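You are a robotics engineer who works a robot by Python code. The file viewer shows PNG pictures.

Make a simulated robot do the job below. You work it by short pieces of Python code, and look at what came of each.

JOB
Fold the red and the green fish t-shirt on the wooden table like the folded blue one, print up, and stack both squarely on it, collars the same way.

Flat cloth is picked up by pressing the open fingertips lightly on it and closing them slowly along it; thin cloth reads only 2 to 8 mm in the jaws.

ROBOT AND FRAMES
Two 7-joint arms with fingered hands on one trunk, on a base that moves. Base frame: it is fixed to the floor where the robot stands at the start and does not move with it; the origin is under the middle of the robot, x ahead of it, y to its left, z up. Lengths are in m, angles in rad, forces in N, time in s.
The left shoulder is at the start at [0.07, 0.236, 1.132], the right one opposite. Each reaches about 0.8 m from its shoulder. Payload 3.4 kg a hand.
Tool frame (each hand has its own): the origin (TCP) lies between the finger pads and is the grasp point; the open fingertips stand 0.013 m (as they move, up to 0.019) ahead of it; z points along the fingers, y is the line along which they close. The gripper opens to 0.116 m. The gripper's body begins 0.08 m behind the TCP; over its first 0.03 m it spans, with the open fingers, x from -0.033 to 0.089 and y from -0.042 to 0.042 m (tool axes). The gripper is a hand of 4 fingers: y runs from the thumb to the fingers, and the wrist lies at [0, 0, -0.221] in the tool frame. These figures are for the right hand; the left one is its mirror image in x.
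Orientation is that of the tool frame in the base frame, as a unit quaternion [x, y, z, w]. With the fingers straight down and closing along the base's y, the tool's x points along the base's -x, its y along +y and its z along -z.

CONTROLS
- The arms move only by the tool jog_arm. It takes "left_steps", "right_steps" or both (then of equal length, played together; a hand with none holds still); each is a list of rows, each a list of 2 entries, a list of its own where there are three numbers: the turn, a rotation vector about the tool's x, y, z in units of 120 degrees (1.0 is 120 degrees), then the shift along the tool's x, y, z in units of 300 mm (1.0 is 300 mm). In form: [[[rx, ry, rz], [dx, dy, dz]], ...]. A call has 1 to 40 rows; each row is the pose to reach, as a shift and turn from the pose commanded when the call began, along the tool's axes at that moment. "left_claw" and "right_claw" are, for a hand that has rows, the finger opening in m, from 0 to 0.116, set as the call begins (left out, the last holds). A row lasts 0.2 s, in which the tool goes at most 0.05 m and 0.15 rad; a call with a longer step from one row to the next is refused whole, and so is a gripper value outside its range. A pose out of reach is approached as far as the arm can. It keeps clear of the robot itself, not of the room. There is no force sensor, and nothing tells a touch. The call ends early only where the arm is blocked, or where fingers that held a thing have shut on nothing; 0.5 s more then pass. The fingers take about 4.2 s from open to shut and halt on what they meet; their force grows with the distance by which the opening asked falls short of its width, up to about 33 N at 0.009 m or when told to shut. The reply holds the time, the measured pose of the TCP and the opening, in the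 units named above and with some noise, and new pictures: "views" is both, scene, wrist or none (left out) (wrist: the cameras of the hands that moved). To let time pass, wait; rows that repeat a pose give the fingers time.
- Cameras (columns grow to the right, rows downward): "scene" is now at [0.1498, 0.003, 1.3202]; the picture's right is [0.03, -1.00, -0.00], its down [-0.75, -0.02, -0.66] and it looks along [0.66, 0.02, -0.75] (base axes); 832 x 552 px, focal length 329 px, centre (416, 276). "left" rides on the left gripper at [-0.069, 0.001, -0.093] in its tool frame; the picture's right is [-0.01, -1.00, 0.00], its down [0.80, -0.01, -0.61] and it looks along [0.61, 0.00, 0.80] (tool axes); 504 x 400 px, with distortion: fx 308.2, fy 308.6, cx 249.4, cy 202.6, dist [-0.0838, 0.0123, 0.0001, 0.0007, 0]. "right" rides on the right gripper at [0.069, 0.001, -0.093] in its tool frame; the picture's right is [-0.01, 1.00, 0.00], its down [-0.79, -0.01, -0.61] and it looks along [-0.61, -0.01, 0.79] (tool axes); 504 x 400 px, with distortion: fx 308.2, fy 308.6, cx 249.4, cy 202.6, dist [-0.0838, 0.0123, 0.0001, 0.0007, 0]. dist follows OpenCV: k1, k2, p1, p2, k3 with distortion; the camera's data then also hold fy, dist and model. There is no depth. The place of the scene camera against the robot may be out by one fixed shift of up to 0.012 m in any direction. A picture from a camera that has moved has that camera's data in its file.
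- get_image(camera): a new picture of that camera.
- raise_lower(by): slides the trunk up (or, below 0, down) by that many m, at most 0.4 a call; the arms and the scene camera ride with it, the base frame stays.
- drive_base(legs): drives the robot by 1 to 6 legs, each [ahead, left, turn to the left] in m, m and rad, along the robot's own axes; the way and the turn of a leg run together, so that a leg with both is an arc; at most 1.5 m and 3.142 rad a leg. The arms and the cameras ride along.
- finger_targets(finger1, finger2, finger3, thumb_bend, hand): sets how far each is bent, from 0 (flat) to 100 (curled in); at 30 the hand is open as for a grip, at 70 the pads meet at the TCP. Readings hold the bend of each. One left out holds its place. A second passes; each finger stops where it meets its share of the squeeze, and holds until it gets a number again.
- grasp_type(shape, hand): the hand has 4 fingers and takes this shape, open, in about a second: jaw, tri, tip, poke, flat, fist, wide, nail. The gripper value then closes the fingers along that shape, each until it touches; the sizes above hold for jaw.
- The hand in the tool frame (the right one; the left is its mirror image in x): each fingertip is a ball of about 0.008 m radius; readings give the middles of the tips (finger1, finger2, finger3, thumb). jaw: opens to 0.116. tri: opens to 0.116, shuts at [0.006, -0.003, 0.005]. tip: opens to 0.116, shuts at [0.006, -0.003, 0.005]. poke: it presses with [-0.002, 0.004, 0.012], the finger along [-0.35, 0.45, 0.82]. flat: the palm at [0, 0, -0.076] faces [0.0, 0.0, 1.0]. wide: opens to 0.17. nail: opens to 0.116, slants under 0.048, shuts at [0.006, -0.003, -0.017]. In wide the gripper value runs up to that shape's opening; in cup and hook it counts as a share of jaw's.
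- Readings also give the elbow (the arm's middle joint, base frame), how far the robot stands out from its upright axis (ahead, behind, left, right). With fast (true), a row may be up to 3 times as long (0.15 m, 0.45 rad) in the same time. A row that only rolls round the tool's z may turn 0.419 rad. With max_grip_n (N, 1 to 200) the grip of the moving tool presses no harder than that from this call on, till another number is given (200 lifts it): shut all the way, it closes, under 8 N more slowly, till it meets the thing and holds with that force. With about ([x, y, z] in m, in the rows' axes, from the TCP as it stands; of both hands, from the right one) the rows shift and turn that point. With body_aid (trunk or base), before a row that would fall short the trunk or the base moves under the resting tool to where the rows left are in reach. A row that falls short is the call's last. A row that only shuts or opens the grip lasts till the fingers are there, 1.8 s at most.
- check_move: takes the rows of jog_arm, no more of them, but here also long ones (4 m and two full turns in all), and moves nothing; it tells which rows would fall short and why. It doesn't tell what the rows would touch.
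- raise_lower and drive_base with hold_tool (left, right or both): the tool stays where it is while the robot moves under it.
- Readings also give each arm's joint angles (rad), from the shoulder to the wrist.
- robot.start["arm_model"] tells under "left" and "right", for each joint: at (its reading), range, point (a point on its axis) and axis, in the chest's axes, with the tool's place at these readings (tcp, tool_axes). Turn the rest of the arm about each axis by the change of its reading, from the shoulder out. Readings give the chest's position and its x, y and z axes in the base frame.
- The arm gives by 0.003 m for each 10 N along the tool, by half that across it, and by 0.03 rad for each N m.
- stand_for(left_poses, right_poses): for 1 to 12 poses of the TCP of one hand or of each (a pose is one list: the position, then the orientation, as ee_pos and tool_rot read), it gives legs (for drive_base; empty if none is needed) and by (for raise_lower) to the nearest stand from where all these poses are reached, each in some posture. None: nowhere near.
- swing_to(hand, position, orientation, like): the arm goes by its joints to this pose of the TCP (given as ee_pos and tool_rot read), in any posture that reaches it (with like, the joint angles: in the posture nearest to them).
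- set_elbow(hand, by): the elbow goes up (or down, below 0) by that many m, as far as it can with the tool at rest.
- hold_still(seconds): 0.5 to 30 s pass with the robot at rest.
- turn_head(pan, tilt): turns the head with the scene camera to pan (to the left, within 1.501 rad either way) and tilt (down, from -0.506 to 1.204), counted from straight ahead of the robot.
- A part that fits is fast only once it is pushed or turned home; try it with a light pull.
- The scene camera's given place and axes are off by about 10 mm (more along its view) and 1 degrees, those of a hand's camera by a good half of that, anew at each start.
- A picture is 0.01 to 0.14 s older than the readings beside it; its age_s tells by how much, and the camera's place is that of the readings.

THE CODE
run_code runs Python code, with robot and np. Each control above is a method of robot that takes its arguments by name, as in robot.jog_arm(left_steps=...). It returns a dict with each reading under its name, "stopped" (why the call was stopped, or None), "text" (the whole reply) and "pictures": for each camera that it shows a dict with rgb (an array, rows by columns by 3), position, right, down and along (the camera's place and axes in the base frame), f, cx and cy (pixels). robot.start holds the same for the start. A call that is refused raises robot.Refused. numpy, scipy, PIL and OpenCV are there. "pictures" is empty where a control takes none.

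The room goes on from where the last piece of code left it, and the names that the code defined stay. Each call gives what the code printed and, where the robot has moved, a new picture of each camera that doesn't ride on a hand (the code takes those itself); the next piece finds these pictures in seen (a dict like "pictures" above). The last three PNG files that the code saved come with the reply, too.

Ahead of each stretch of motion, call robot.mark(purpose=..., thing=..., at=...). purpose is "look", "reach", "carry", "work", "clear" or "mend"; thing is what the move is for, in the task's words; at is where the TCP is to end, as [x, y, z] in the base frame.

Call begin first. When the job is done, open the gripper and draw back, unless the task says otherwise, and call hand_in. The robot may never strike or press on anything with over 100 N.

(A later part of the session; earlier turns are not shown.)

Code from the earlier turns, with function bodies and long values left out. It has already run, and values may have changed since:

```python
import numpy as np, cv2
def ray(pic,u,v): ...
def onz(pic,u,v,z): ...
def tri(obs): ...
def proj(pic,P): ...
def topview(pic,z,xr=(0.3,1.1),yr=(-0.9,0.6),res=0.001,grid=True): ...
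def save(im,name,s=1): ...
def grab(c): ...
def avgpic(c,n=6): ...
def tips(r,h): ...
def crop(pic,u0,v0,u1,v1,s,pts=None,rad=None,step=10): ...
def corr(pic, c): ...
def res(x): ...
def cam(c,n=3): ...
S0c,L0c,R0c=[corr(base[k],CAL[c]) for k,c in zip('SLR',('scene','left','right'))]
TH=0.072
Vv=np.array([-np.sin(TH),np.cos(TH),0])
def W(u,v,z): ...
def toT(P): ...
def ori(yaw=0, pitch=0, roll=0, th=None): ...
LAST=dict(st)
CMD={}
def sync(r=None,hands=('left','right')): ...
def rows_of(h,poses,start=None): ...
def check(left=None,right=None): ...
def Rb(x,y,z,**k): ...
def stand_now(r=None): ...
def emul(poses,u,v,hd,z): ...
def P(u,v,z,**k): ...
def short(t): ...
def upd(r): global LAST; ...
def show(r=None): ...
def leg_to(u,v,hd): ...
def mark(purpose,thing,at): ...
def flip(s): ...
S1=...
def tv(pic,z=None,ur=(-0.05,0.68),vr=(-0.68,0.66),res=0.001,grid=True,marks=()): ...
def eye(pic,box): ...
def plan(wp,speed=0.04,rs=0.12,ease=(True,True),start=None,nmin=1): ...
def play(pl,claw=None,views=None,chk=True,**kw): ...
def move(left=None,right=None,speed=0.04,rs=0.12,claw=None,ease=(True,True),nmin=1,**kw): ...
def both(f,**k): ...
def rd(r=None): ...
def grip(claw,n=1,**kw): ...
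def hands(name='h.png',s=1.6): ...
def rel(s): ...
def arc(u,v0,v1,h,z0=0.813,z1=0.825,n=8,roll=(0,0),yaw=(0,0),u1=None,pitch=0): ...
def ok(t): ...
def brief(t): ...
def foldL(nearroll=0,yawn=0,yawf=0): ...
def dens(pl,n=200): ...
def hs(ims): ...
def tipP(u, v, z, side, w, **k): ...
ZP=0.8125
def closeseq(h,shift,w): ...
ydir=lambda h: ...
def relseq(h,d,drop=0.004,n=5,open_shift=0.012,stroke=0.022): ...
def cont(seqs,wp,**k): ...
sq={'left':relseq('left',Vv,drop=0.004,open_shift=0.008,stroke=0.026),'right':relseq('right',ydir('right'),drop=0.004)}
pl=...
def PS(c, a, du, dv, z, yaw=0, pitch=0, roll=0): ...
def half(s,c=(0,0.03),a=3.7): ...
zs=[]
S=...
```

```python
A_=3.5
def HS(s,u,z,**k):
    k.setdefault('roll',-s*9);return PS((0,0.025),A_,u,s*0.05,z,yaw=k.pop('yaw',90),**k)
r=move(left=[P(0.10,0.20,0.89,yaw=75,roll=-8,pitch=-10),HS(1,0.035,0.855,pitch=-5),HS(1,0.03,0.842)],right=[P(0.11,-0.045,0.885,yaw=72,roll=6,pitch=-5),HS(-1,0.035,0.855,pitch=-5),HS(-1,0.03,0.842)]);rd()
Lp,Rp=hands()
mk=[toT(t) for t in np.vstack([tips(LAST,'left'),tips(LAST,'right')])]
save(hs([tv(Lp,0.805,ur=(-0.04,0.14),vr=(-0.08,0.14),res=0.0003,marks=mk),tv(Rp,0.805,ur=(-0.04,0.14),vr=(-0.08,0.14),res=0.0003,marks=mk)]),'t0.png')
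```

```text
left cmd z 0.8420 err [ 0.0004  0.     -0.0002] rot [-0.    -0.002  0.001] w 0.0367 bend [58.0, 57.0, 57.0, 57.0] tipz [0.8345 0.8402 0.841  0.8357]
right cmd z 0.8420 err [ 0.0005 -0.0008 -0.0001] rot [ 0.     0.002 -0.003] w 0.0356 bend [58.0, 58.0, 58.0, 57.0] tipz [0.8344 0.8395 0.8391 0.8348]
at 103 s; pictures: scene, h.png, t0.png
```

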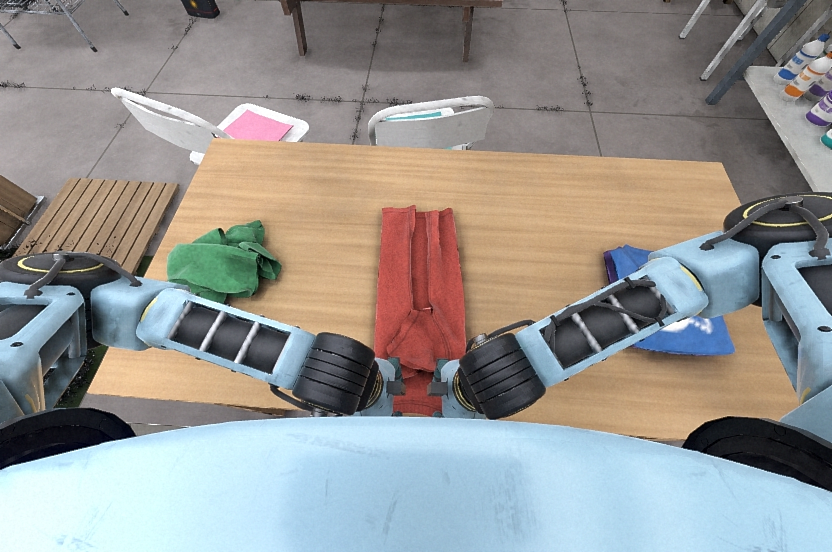

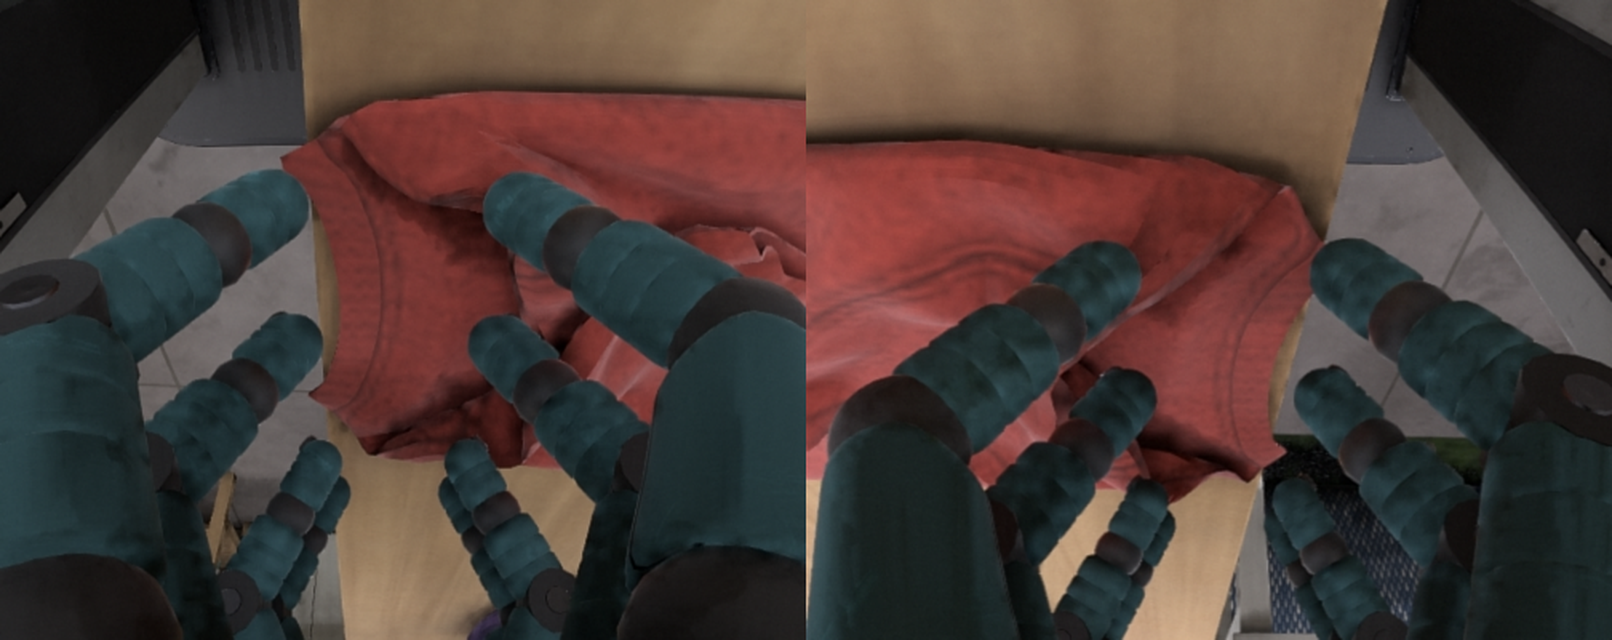

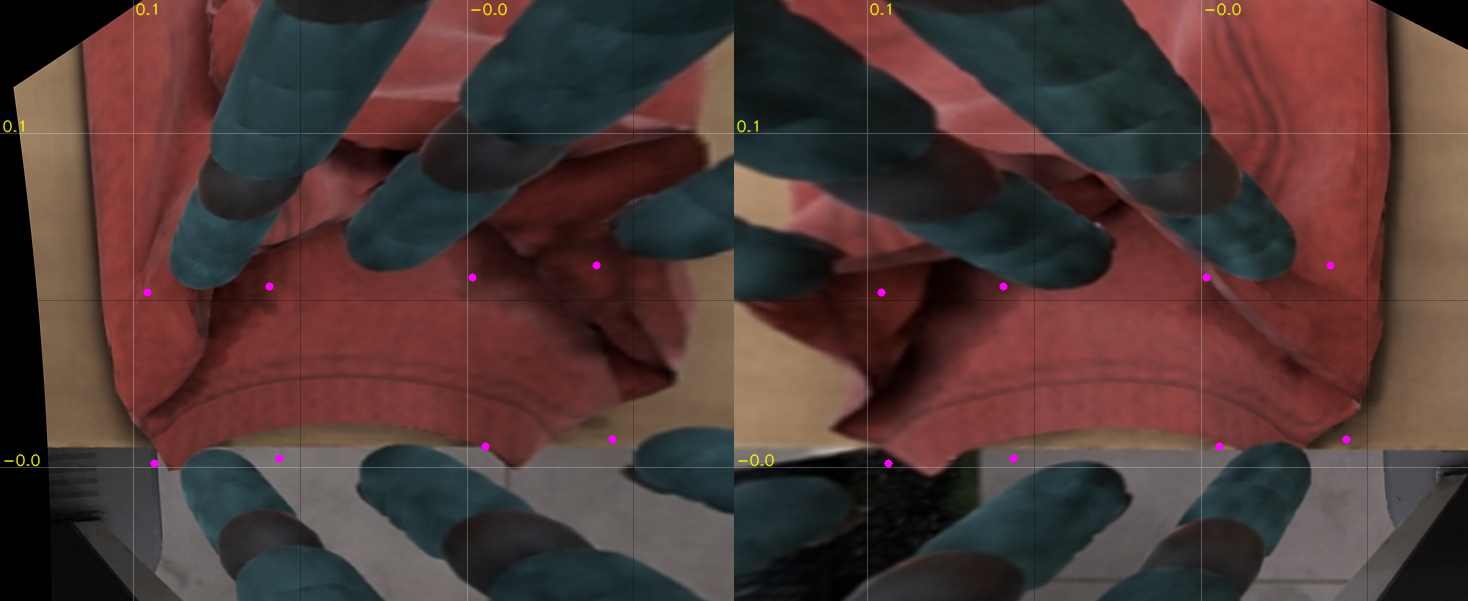

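```python
r=move(left=[HS(1,0.033,0.826),HS(1,0.033,0.816)],right=[HS(-1,0.030,0.826),HS(-1,0.030,0.816)],speed=0.015);rd()
r=play({h:closeseq(h,-0.016*ydir(h),0.037) for h in ('left','right')},claw={'left':0.0,'right':0.0});rd()
Lp,Rp=hands();print(toT(CMD['left'][0]),toT(CMD['right'][0]))
```

```text
left cmd z 0.8160 err [0.0007 0.     0.0025] rot [ 0.004 -0.004  0.001] w 0.0372 bend [58.0, 57.0, 57.0, 57.0] tipz [0.8111 0.8168 0.8178 0.8125]
right cmd z 0.8160 err [ 0.0005 -0.0007  0.0026] rot [ 0.004  0.004 -0.002] w 0.0359 bend [58.0, 58.0, 58.0, 57.0] tipz [0.811  0.8161 0.8158 0.812 ]
left cmd z 0.8160 err [ 0.0007 -0.0006  0.0018] rot [-0.    -0.002  0.001] w 0.0073 bend [74.0, 71.0, 71.0, 62.0] tipz [0.8122 0.8157 0.8145 0.8117]
right cmd z 0.8160 err [ 0.001  -0.0002  0.0015] rot [ 0.003  0.005 -0.002] w 0.006 bend [72.0, 71.0, 71.0, 63.0] tipz [0.811  0.8151 0.814  0.812 ]
[0.0459 0.0779 0.816 ] [ 0.049  -0.0221  0.816 ]
at 106 s; pictures: scene, h.png
```

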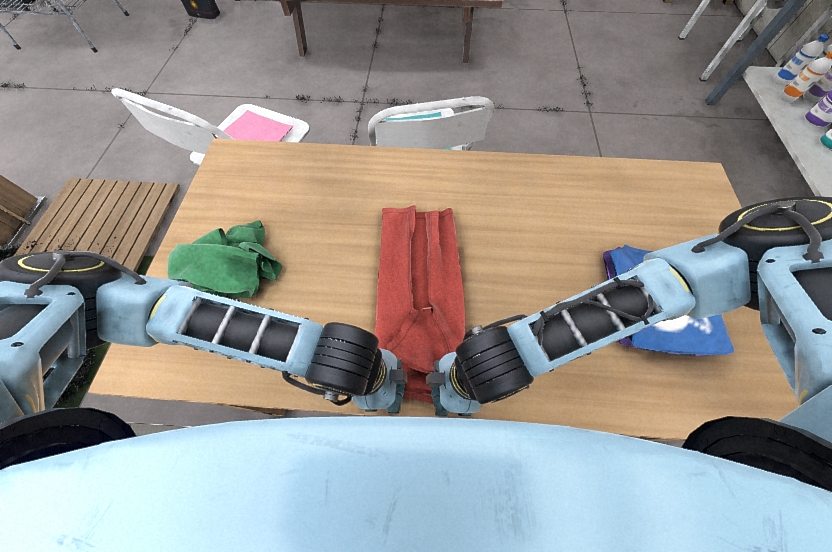

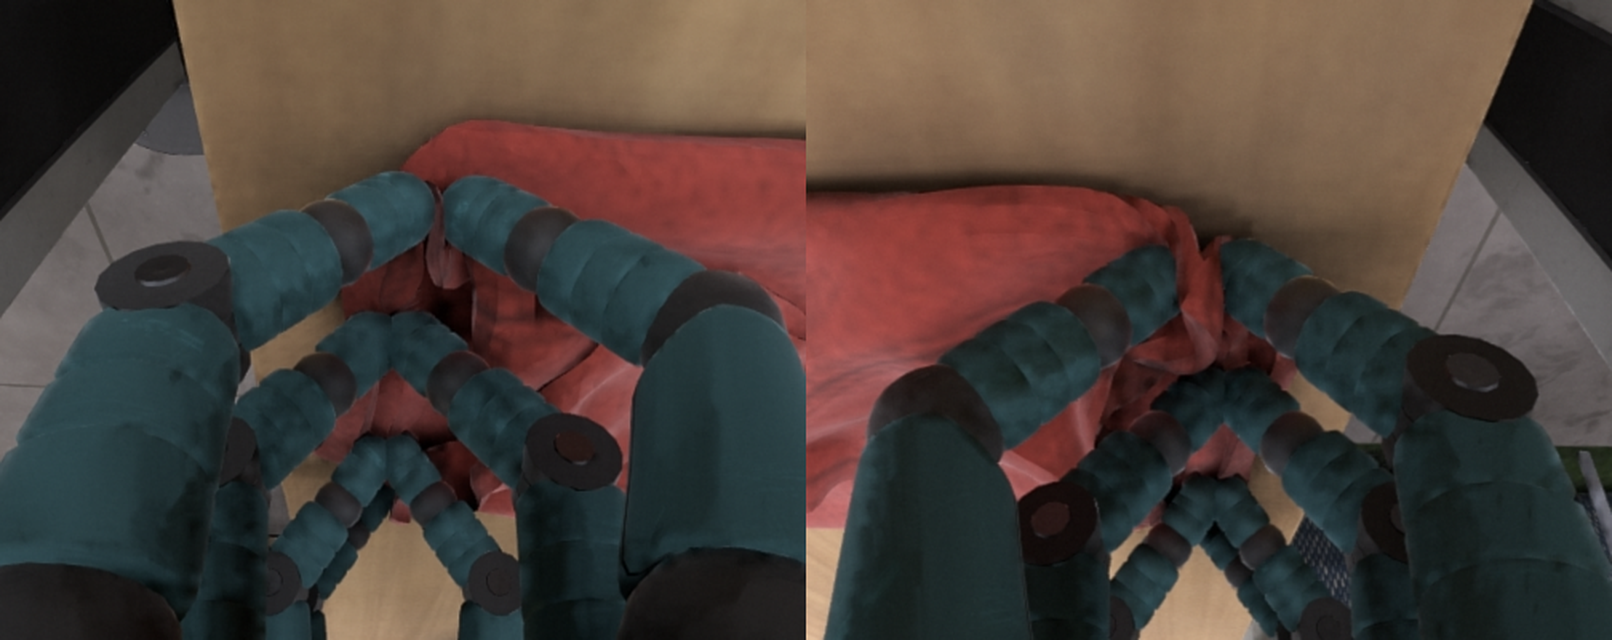

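```python
def HS(s,u,z,**k):
    k.setdefault('roll',-s*9);return PS((0,0.024),4.4,u,s*0.05,z,yaw=k.pop('yaw',90),**k)
def harc(s,t):
    f=(1-np.cos(t))/2
    return HS(s,0.048+0.352*f,0.816+0.02*f+0.13*np.sin(t),pitch=-15*np.sin(t))
mark('work','red t-shirt: fold it in half',W(0.40,0.105,0.836))
r=both(lambda s:[harc(s,t) for t in np.linspace(0,0.55*np.pi,8)[1:]],speed=0.025);rd()
Lp,Rp=hands();S=cam('scene',3);save(crop(S,320,150,520,400,4),'a.png')
```

```text
left cmd z 0.9560 err [ 0.0012 -0.0002  0.0002] rot [-0.004 -0.002  0.   ] w 0.0078 bend [74.0, 71.0, 72.0, 62.0] tipz [0.9507 0.9556 0.952  0.9475]
right cmd z 0.9560 err [ 0.0009 -0.0008 -0.0002] rot [-0.    -0.003  0.004] w 0.0062 bend [72.0, 71.0, 71.0, 63.0] tipz [0.9501 0.9557 0.9533 0.9474]
at 110 s; pictures: scene, h.png, a.png
```

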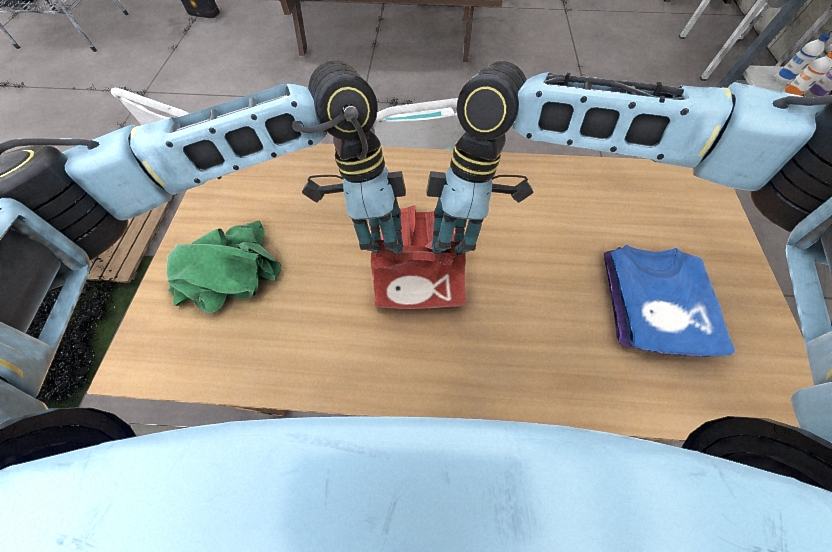

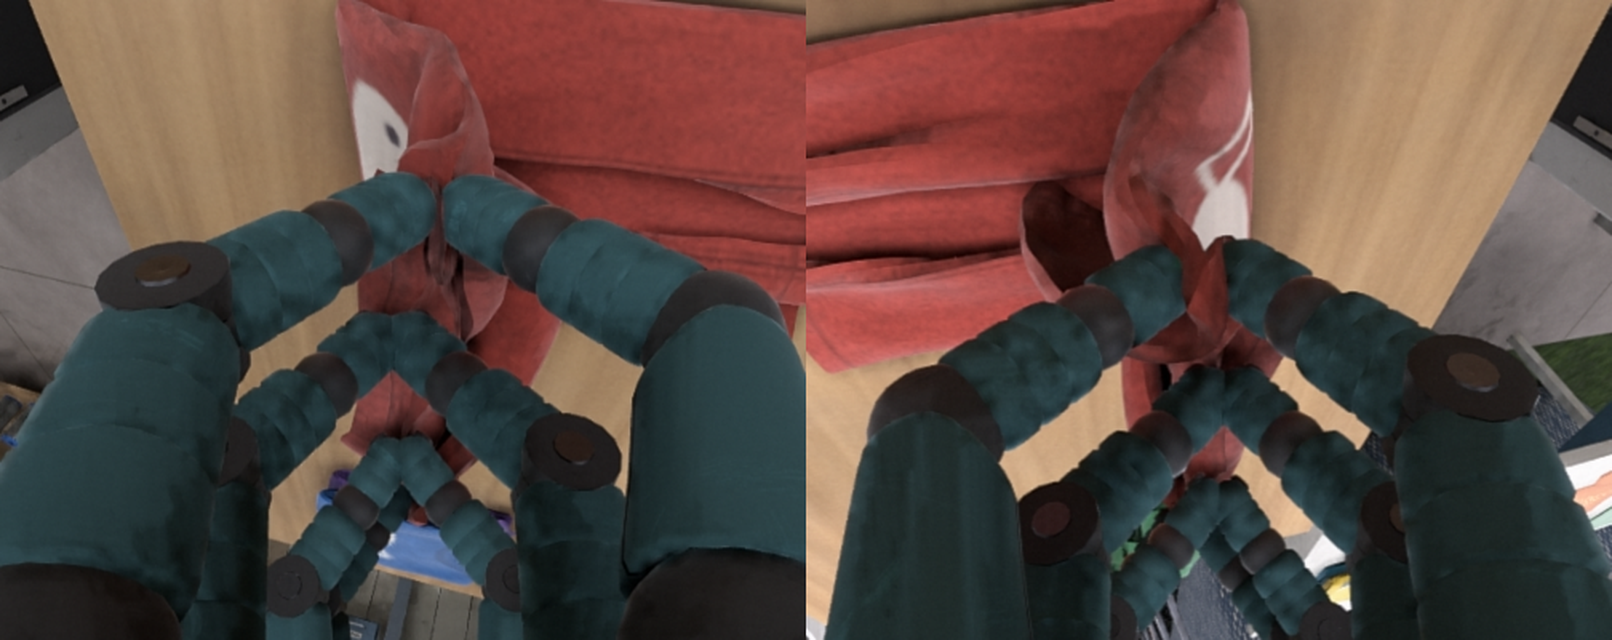

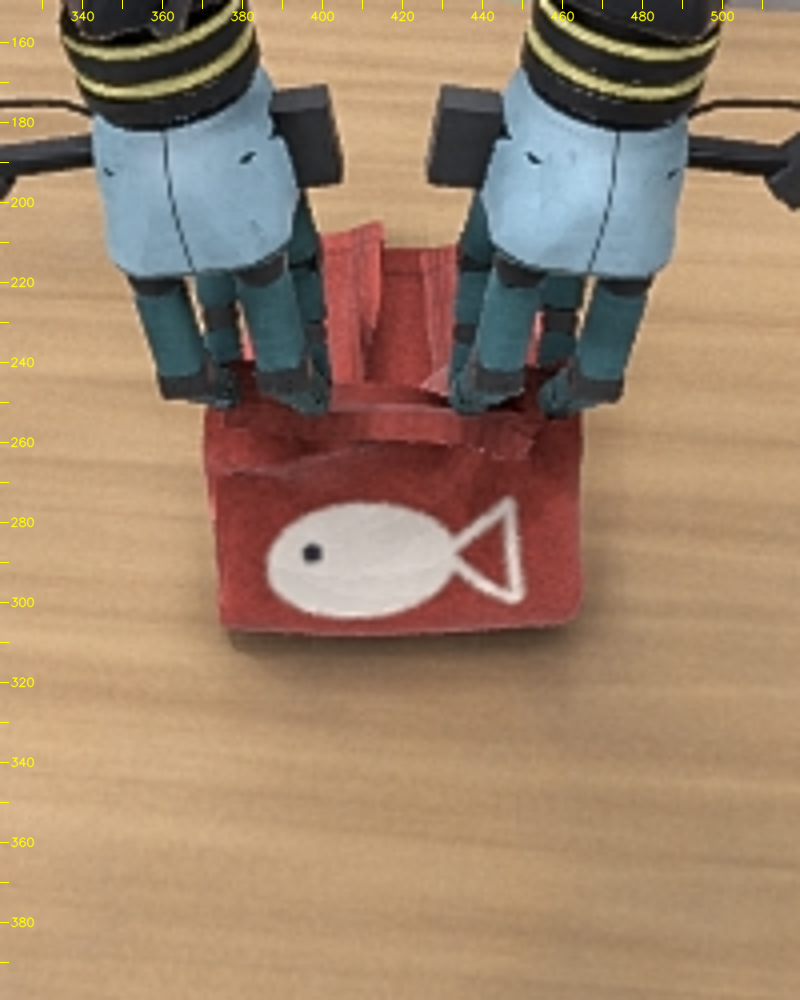

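```python
r=both(lambda s:[harc(s,t) for t in np.linspace(0.55*np.pi,np.pi,7)[1:]],speed=0.022);rd()
Lp,Rp=hands();S=cam('scene',3);save(tv(S,0.815,ur=(0.15,0.5),vr=(-0.12,0.22),res=0.0004),'t0.png')
```

```text
left cmd z 0.8360 err [ 0.0013  0.0007 -0.0001] rot [ 0.001 -0.002 -0.002] w 0.0078 bend [74.0, 71.0, 72.0, 62.0] tipz [0.8303 0.8338 0.8326 0.8313]
right cmd z 0.8360 err [ 0.0004 -0.0009 -0.0004] rot [ 0.002 -0.     0.001] w 0.0062 bend [72.0, 71.0, 71.0, 63.0] tipz [0.829  0.8342 0.834  0.8309]
at 113 s; pictures: scene, h.png, t0.png
```

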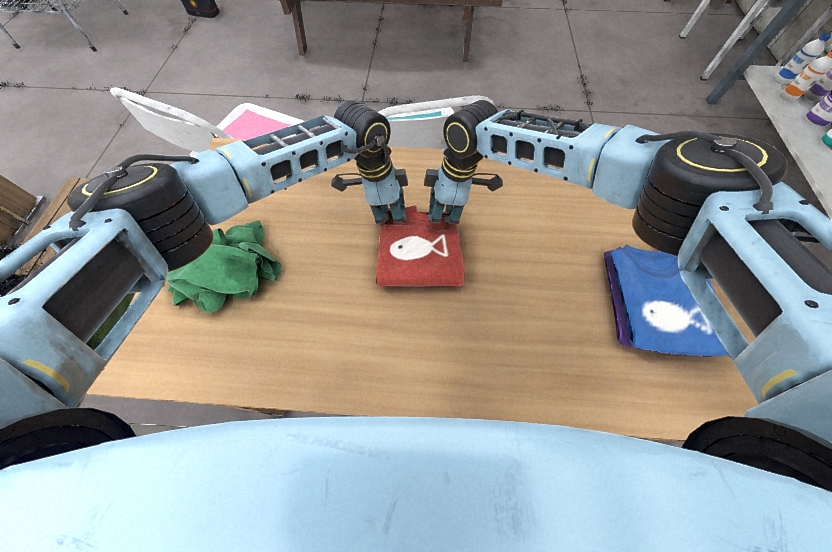

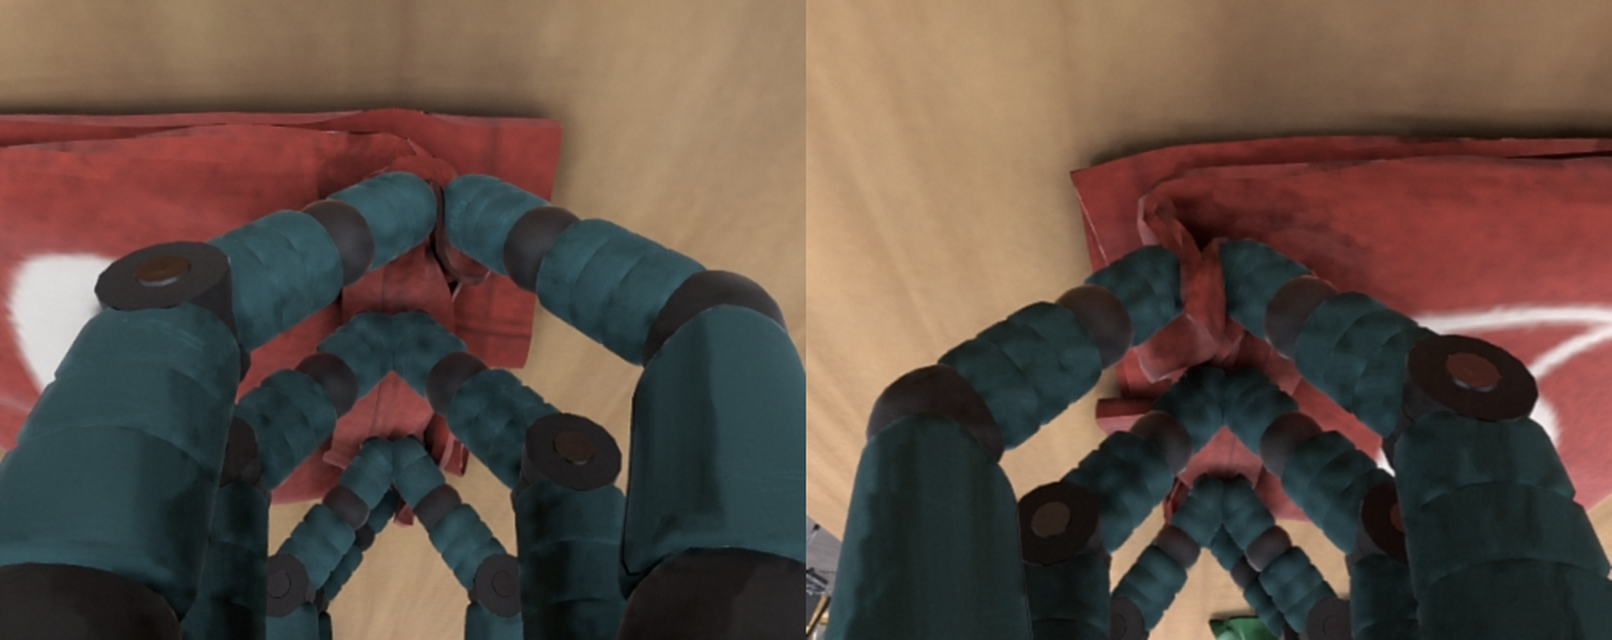

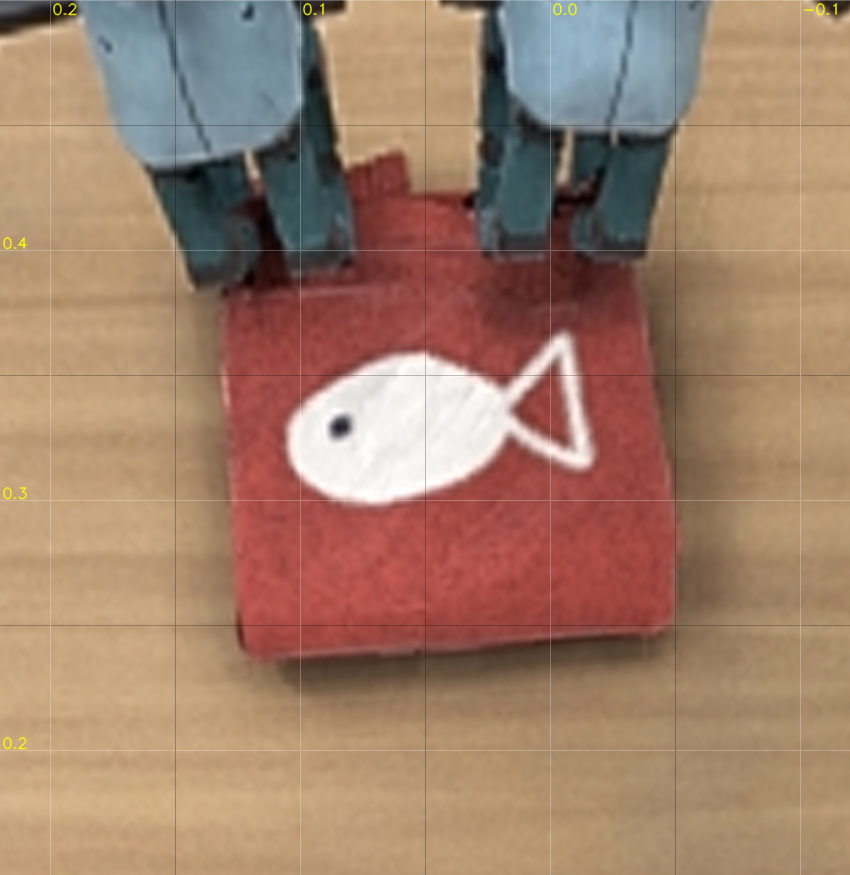

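```python
mark('clear','red t-shirt',W(0.30,0.16,0.90))
def rel(s):
    out=[HS(s,0.40+0.0006*i,0.836+0.0001*i,pitch=2*i) for i in range(1,7)]
    out+=[HS(s,0.416,0.837,pitch=13),HS(s,0.431,0.837,pitch=14),HS(s,0.446,0.837,pitch=15),HS(s,0.46,0.840,pitch=16),HS(s,0.468,0.853,pitch=16)]
    return out
pl=cont({'left':rel(1),'right':rel(-1)},{h:[PS((0,0.024),4.4,0.45,s*0.075,0.885,yaw=90,roll=-s*9,pitch=12),PS((0,0.024),4.4,0.34,s*0.12,0.90,yaw=90,roll=-s*9,pitch=3)] for h,s in (('left',1),('right',-1))})
r=play(pl,claw={'left':0.04,'right':0.04});rd()
Lp,Rp=hands();S=cam('scene',4);save(tv(S,0.818,ur=(0.15,0.52),vr=(-0.12,0.22),res=0.0004),'t0.png')
```

```text
left cmd z 0.9000 err [ 0.001   0.0007 -0.0004] rot [ 0.004  0.    -0.002] w 0.0408 bend [56.0, 56.0, 56.0, 56.0] tipz [0.8916 0.8967 0.8993 0.8938]
right cmd z 0.9000 err [ 0.0008 -0.001   0.0004] rot [ 0.003  0.004 -0.003] w 0.0398 bend [56.0, 56.0, 56.0, 56.0] tipz [0.8917 0.8967 0.9001 0.8939]
at 118 s; pictures: scene, h.png, t0.png
```

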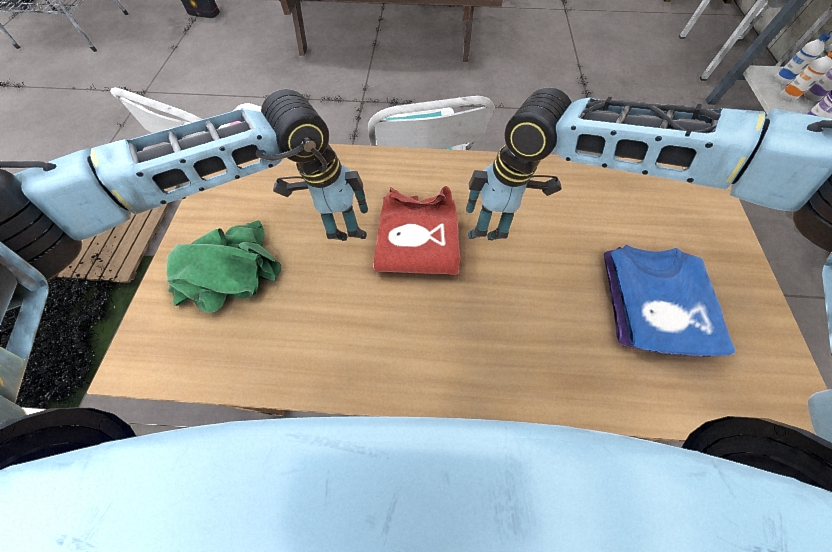

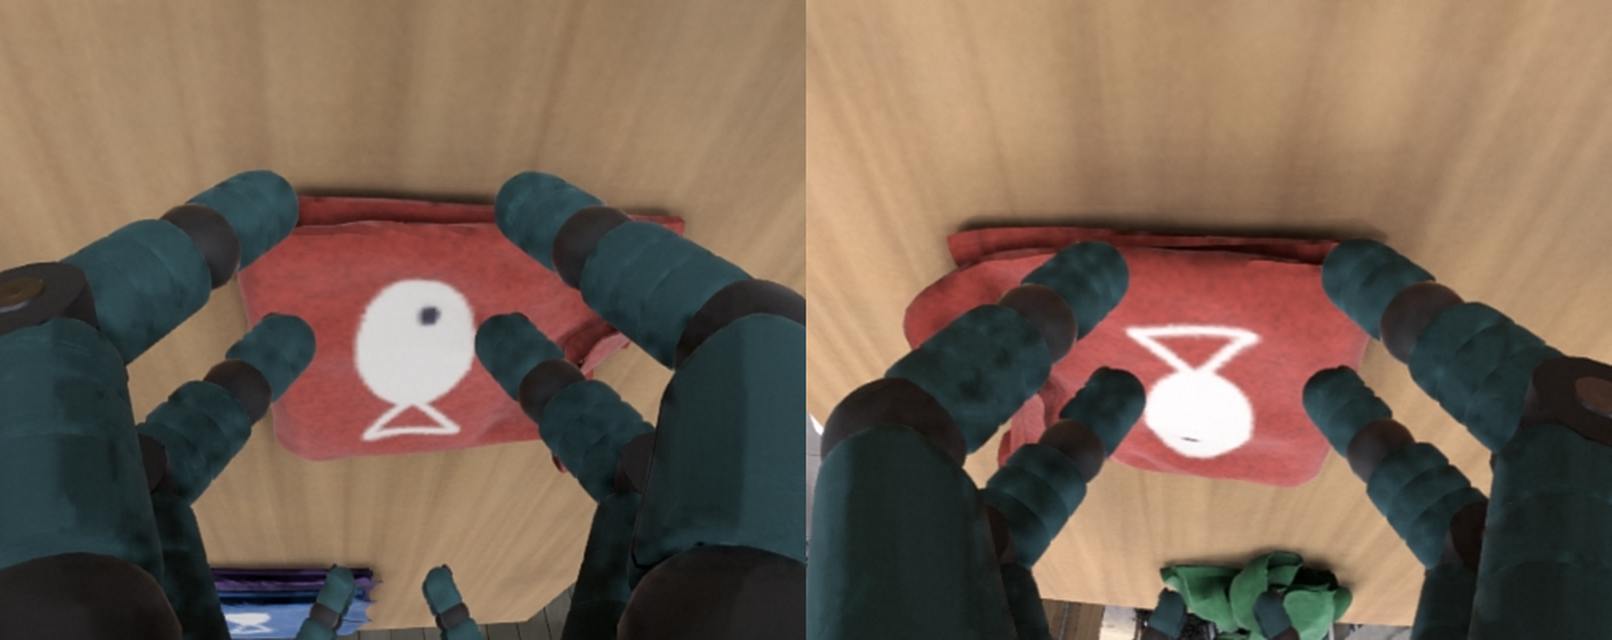

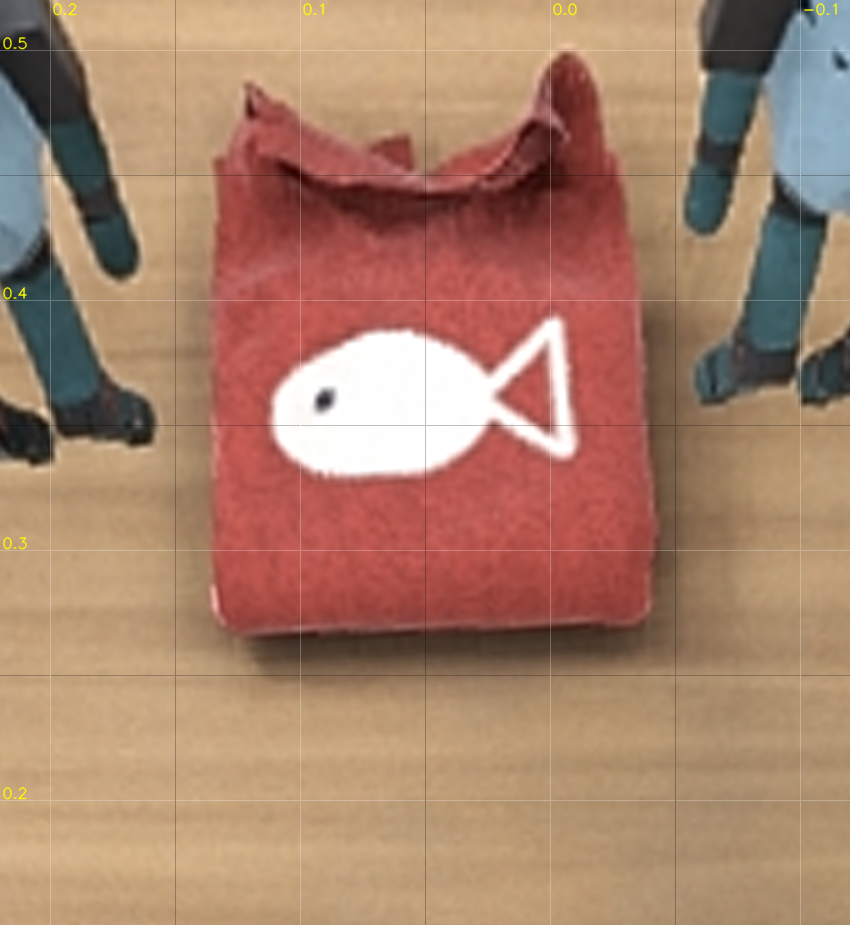

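```python
S=cam('scene',8);Lp=cam('left',4);Rp=cam('right',4)
save(crop(S,360,175,480,290,9),'a.png')
e0=eye(S,(394,232,402,239));e1=eye(Lp,(260,190,278,206));p,e=tri([(S,*e0),(Lp,*e1)]);print('eye',toT(p),e)
for a,b in (((444.5,223.5),(199,207)),((445.5,246),(281,211))):
    p,e=tri([(S,*a),(Rp,*b)]);print('tail',toT(p),e)
```

```text
eye [0.3579 0.0893 0.8239] [0.0015, 0.0015]
tail [ 0.3849 -0.0063  0.8329] [0.0024, 0.0024]
tail [ 0.3298 -0.0094  0.8326] [0.0031, 0.0031]
at 118 s; pictures: a.png
```

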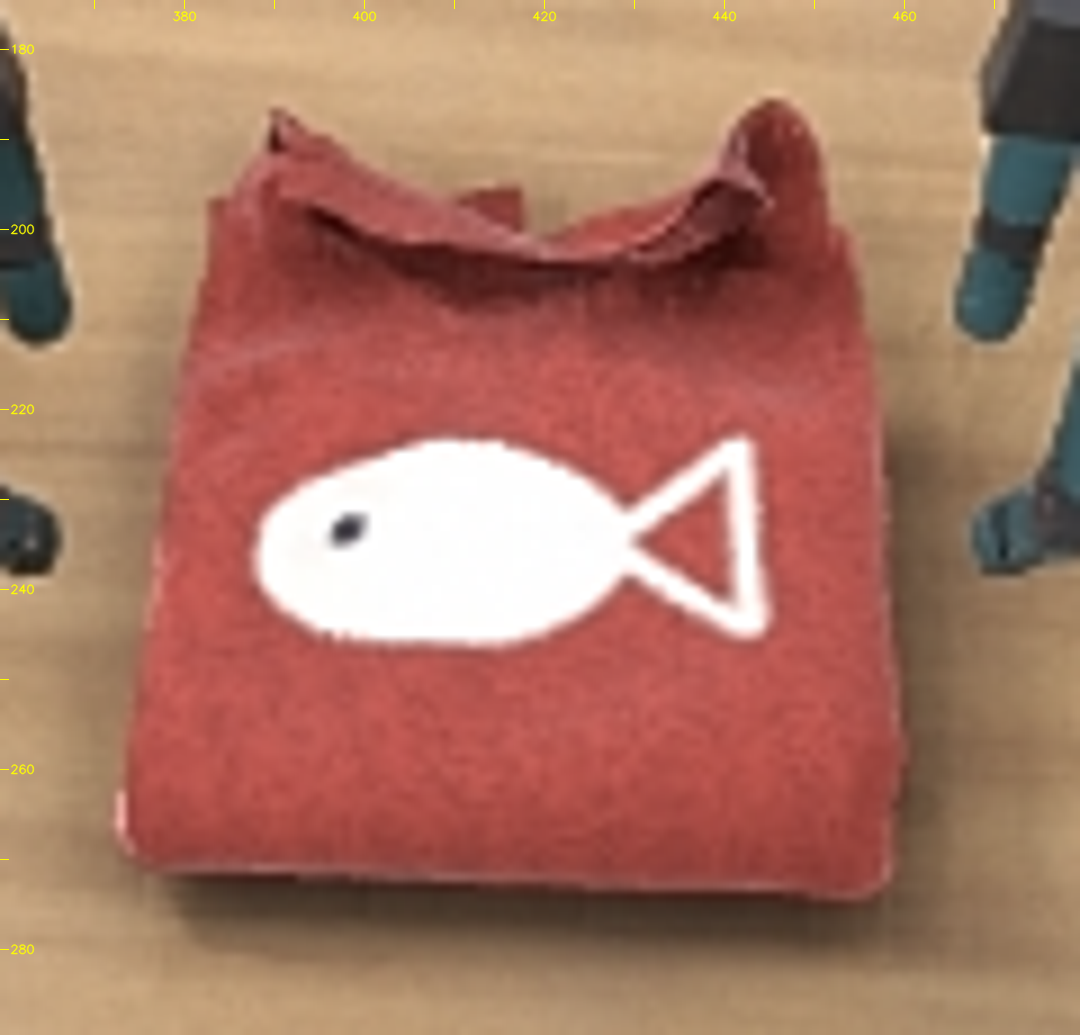

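```python
def tipS(c,a,du,dv,z,side,w,**k):
    p,R=PS(c,a,du,dv,z,**k);return (p-R.apply([0,side*(w/2+0.008),0.005]),R)
C_=(0.268,0.048);A_=1.5
def CP(s,du,z,w,pitch=10): return tipS(C_,A_,du,s*0.054,z+0.0027,1,w,yaw=90,roll=-s*8,pitch=pitch)
mark('reach','red t-shirt folded edge',CP(1,-0.014,0.809,0.04)[0])
r=both(lambda s:[tipS(C_,A_,0.0,s*0.07,0.865,1,0.04,yaw=90,roll=-s*8,pitch=8),CP(s,-0.014,0.835,0.04)],speed=0.03);rd()
Lp,Rp=hands()
mk=[toT(t) for t in np.vstack([tips(LAST,'left'),tips(LAST,'right')])]
save(hs([tv(Lp,0.812,ur=(0.2,0.38),vr=(-0.06,0.16),res=0.0003,marks=mk),tv(Rp,0.812,ur=(0.2,0.38),vr=(-0.06,0.16),res=0.0003,marks=mk)]),'t0.png')
```

```text
left cmd z 0.8474 err [ 0.0009  0.     -0.0004] rot [-0.002 -0.003  0.001] w 0.0408 bend [56.0, 56.0, 56.0, 56.0] tipz [0.8363 0.8405 0.8496 0.8449]
right cmd z 0.8474 err [ 0.0002 -0.0005  0.0001] rot [-0.     0.    -0.002] w 0.0398 bend [56.0, 56.0, 56.0, 56.0] tipz [0.8358 0.8403 0.8503 0.8446]
at 119 s; pictures: scene, h.png, t0.png
```

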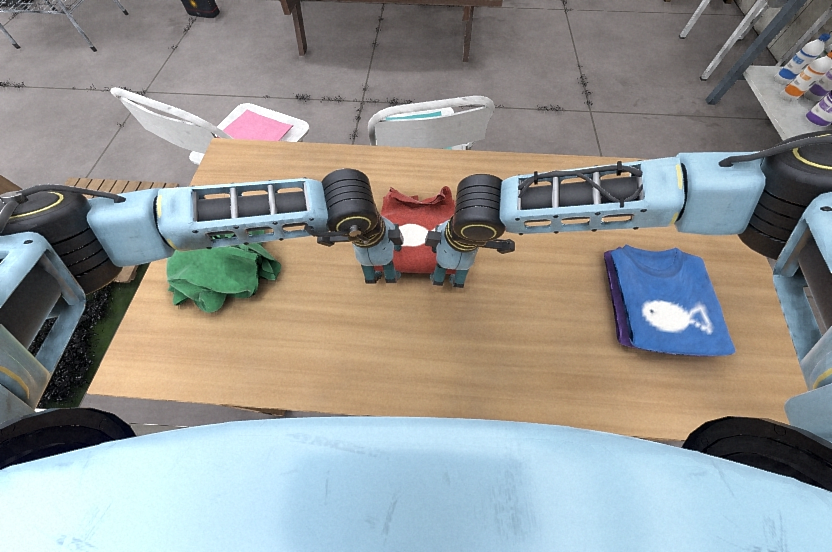

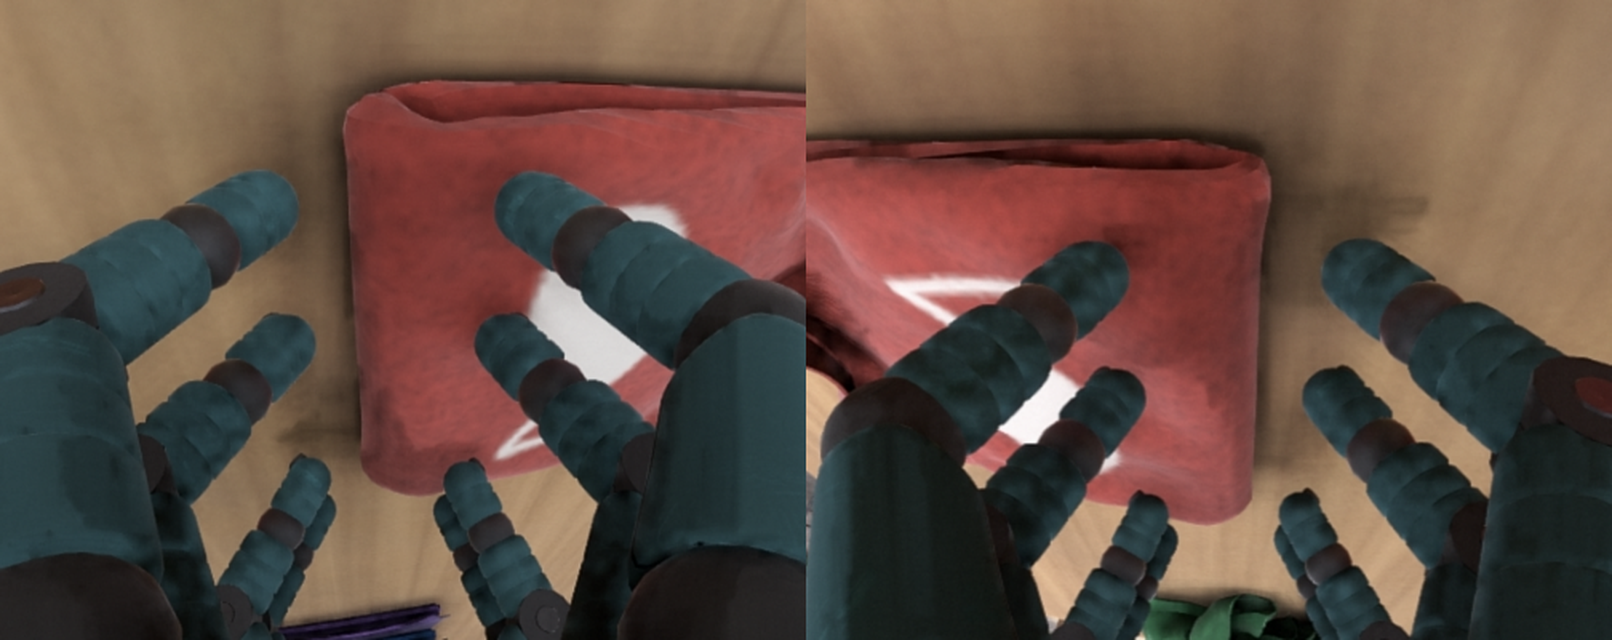

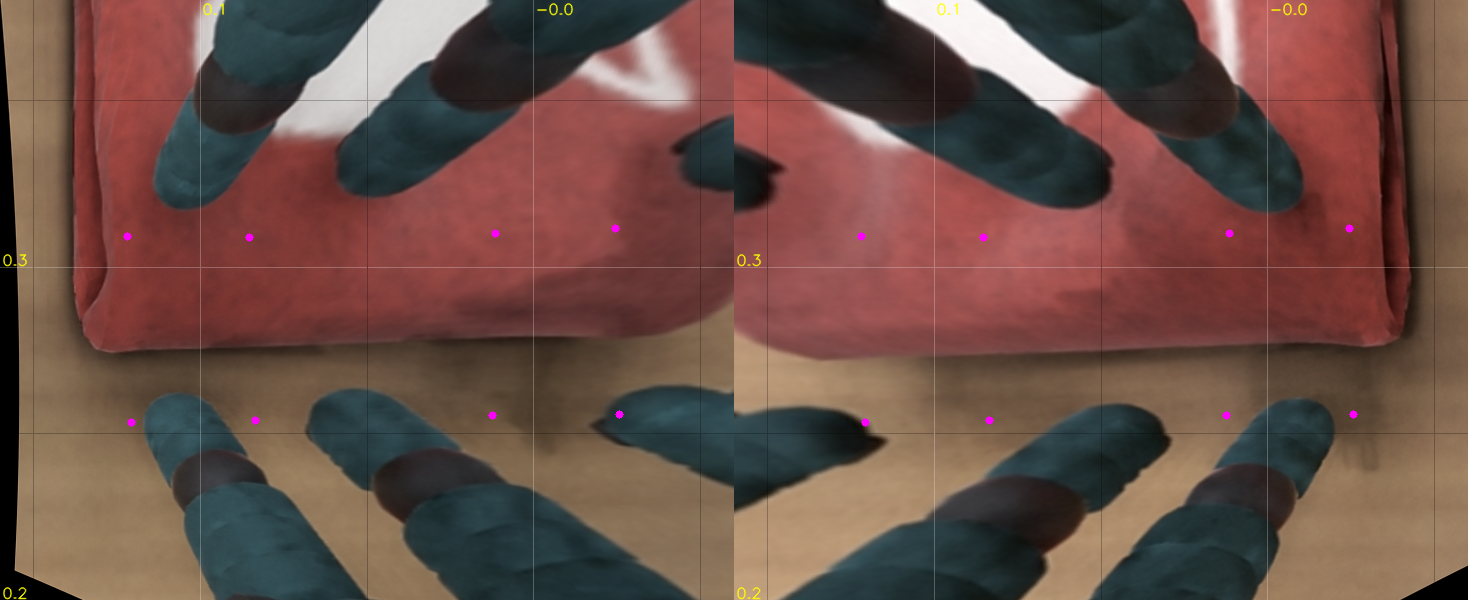

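```python
r=both(lambda s:[CP(s,-0.006,0.82,0.04),CP(s,-0.005,0.8085,0.04)],speed=0.015);rd()
def cl(s):
    n=8;return [CP(s,-0.005+0.034*min(1,i/7),0.8085,0.04-0.033*min(1,i/7)) for i in range(1,n+1)]
r=play({'left':cl(1),'right':cl(-1)},claw={'left':0.0,'right':0.0});rd()
Lp,Rp=hands();print(toT(CMD['left'][0]),toT(CMD['right'][0]))
```

```text
left cmd z 0.8209 err [0.0005 0.0001 0.0004] rot [ 0.001 -0.003  0.001] w 0.0406 bend [56.0, 56.0, 56.0, 56.0] tipz [0.8105 0.8148 0.824  0.819 ]
right cmd z 0.8209 err [-0.0002 -0.0008  0.0007] rot [-0.001 -0.001 -0.002] w 0.0398 bend [56.0, 56.0, 56.0, 56.0] tipz [0.8104 0.8145 0.8244 0.8186]
left cmd z 0.8181 err [0.0008 0.0004 0.0023] rot [ 0.002 -0.004  0.003] w 0.0055 bend [68.0, 68.0, 70.0, 68.0] tipz [0.8104 0.8159 0.8199 0.816 ]
right cmd z 0.8181 err [ 0.0006 -0.0006  0.0019] rot [ 0.001 -0.002 -0.005] w 0.006 bend [68.0, 68.0, 69.0, 68.0] tipz [0.8125 0.8159 0.8196 0.8162]
[0.306  0.104  0.8181] [ 0.3089 -0.0059  0.8181]
at 124 s; pictures: scene, h.png
```

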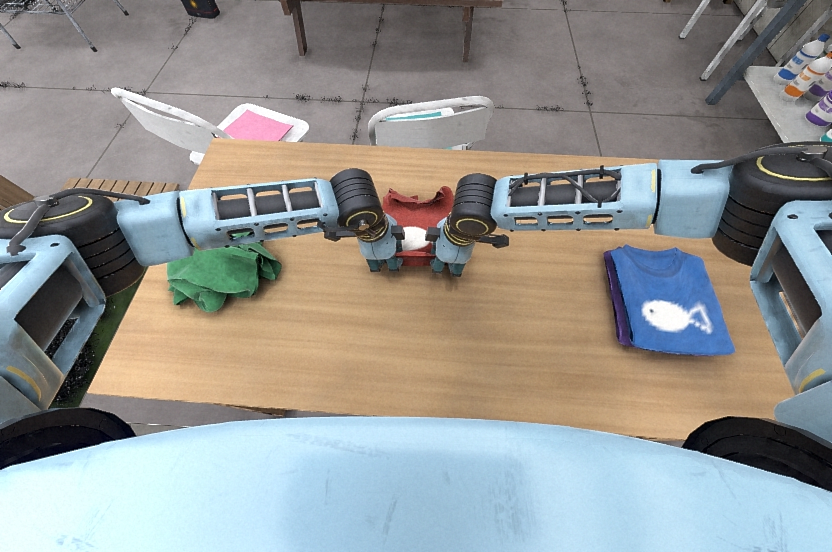

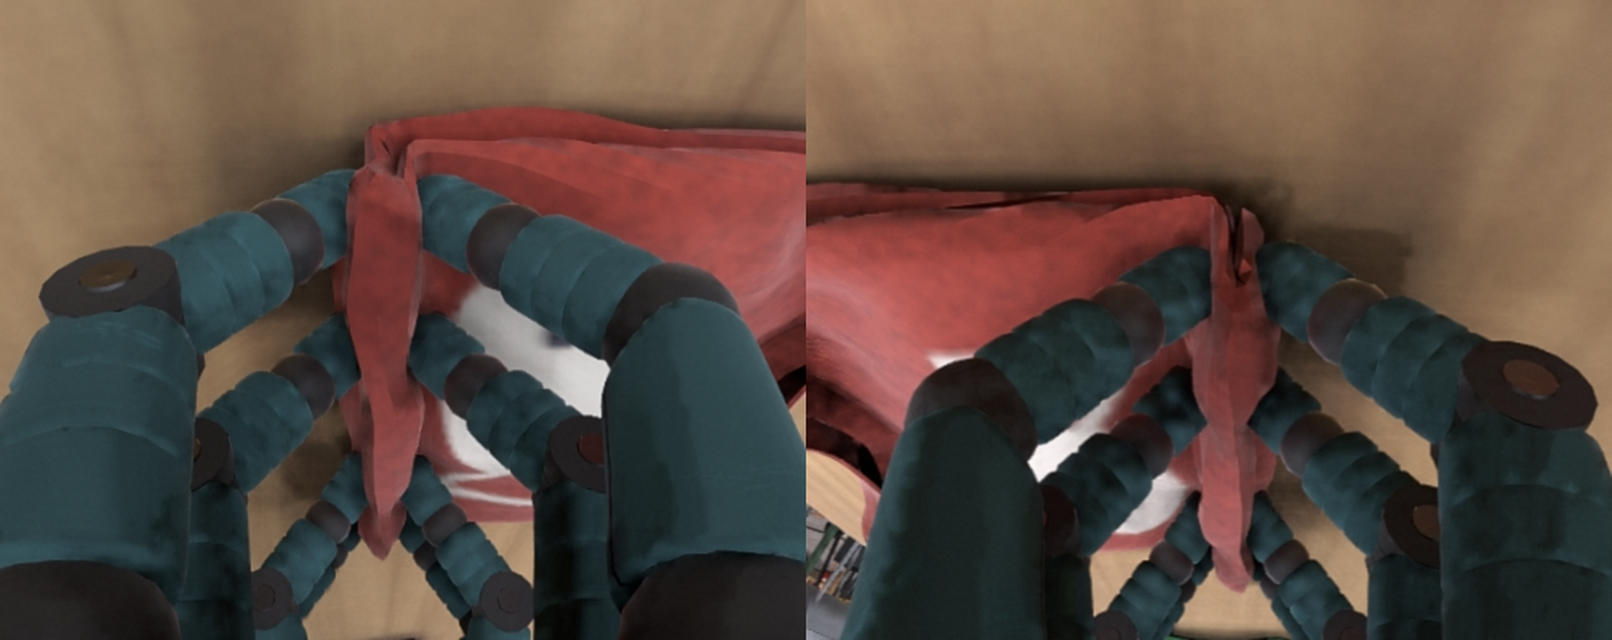

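```python
def HP(s,c,a,du,z,pitch=10,hw=0.055): return PS(c,a,du,s*hw,z,yaw=90,roll=-s*8,pitch=pitch)
mark('carry','red t-shirt onto the blue one',W(0.17,-0.375,0.86))
r=both(lambda s:[HP(s,C_,A_,0.045,0.87),HP(s,C_,A_,0.085,0.97),HP(s,C_,2.5,0.11,1.05),HP(s,C_,3.5,0.112,1.09)],speed=0.028);rd()
Lp,Rp=hands();S=cam('scene',4);save(crop(S,320,60,520,300,4),'a.png')
```

```text
left cmd z 1.0900 err [ 0.0012  0.0003 -0.0004] rot [ 0.001 -0.003 -0.001] w 0.006 bend [69.0, 68.0, 70.0, 68.0] tipz [1.0816 1.0851 1.0891 1.0851]
right cmd z 1.0900 err [ 0.0002 -0.0009  0.0004] rot [-0.    -0.002  0.   ] w 0.006 bend [68.0, 68.0, 69.0, 68.0] tipz [1.0829 1.0864 1.09   1.0865]
at 133 s; pictures: scene, h.png, a.png
```

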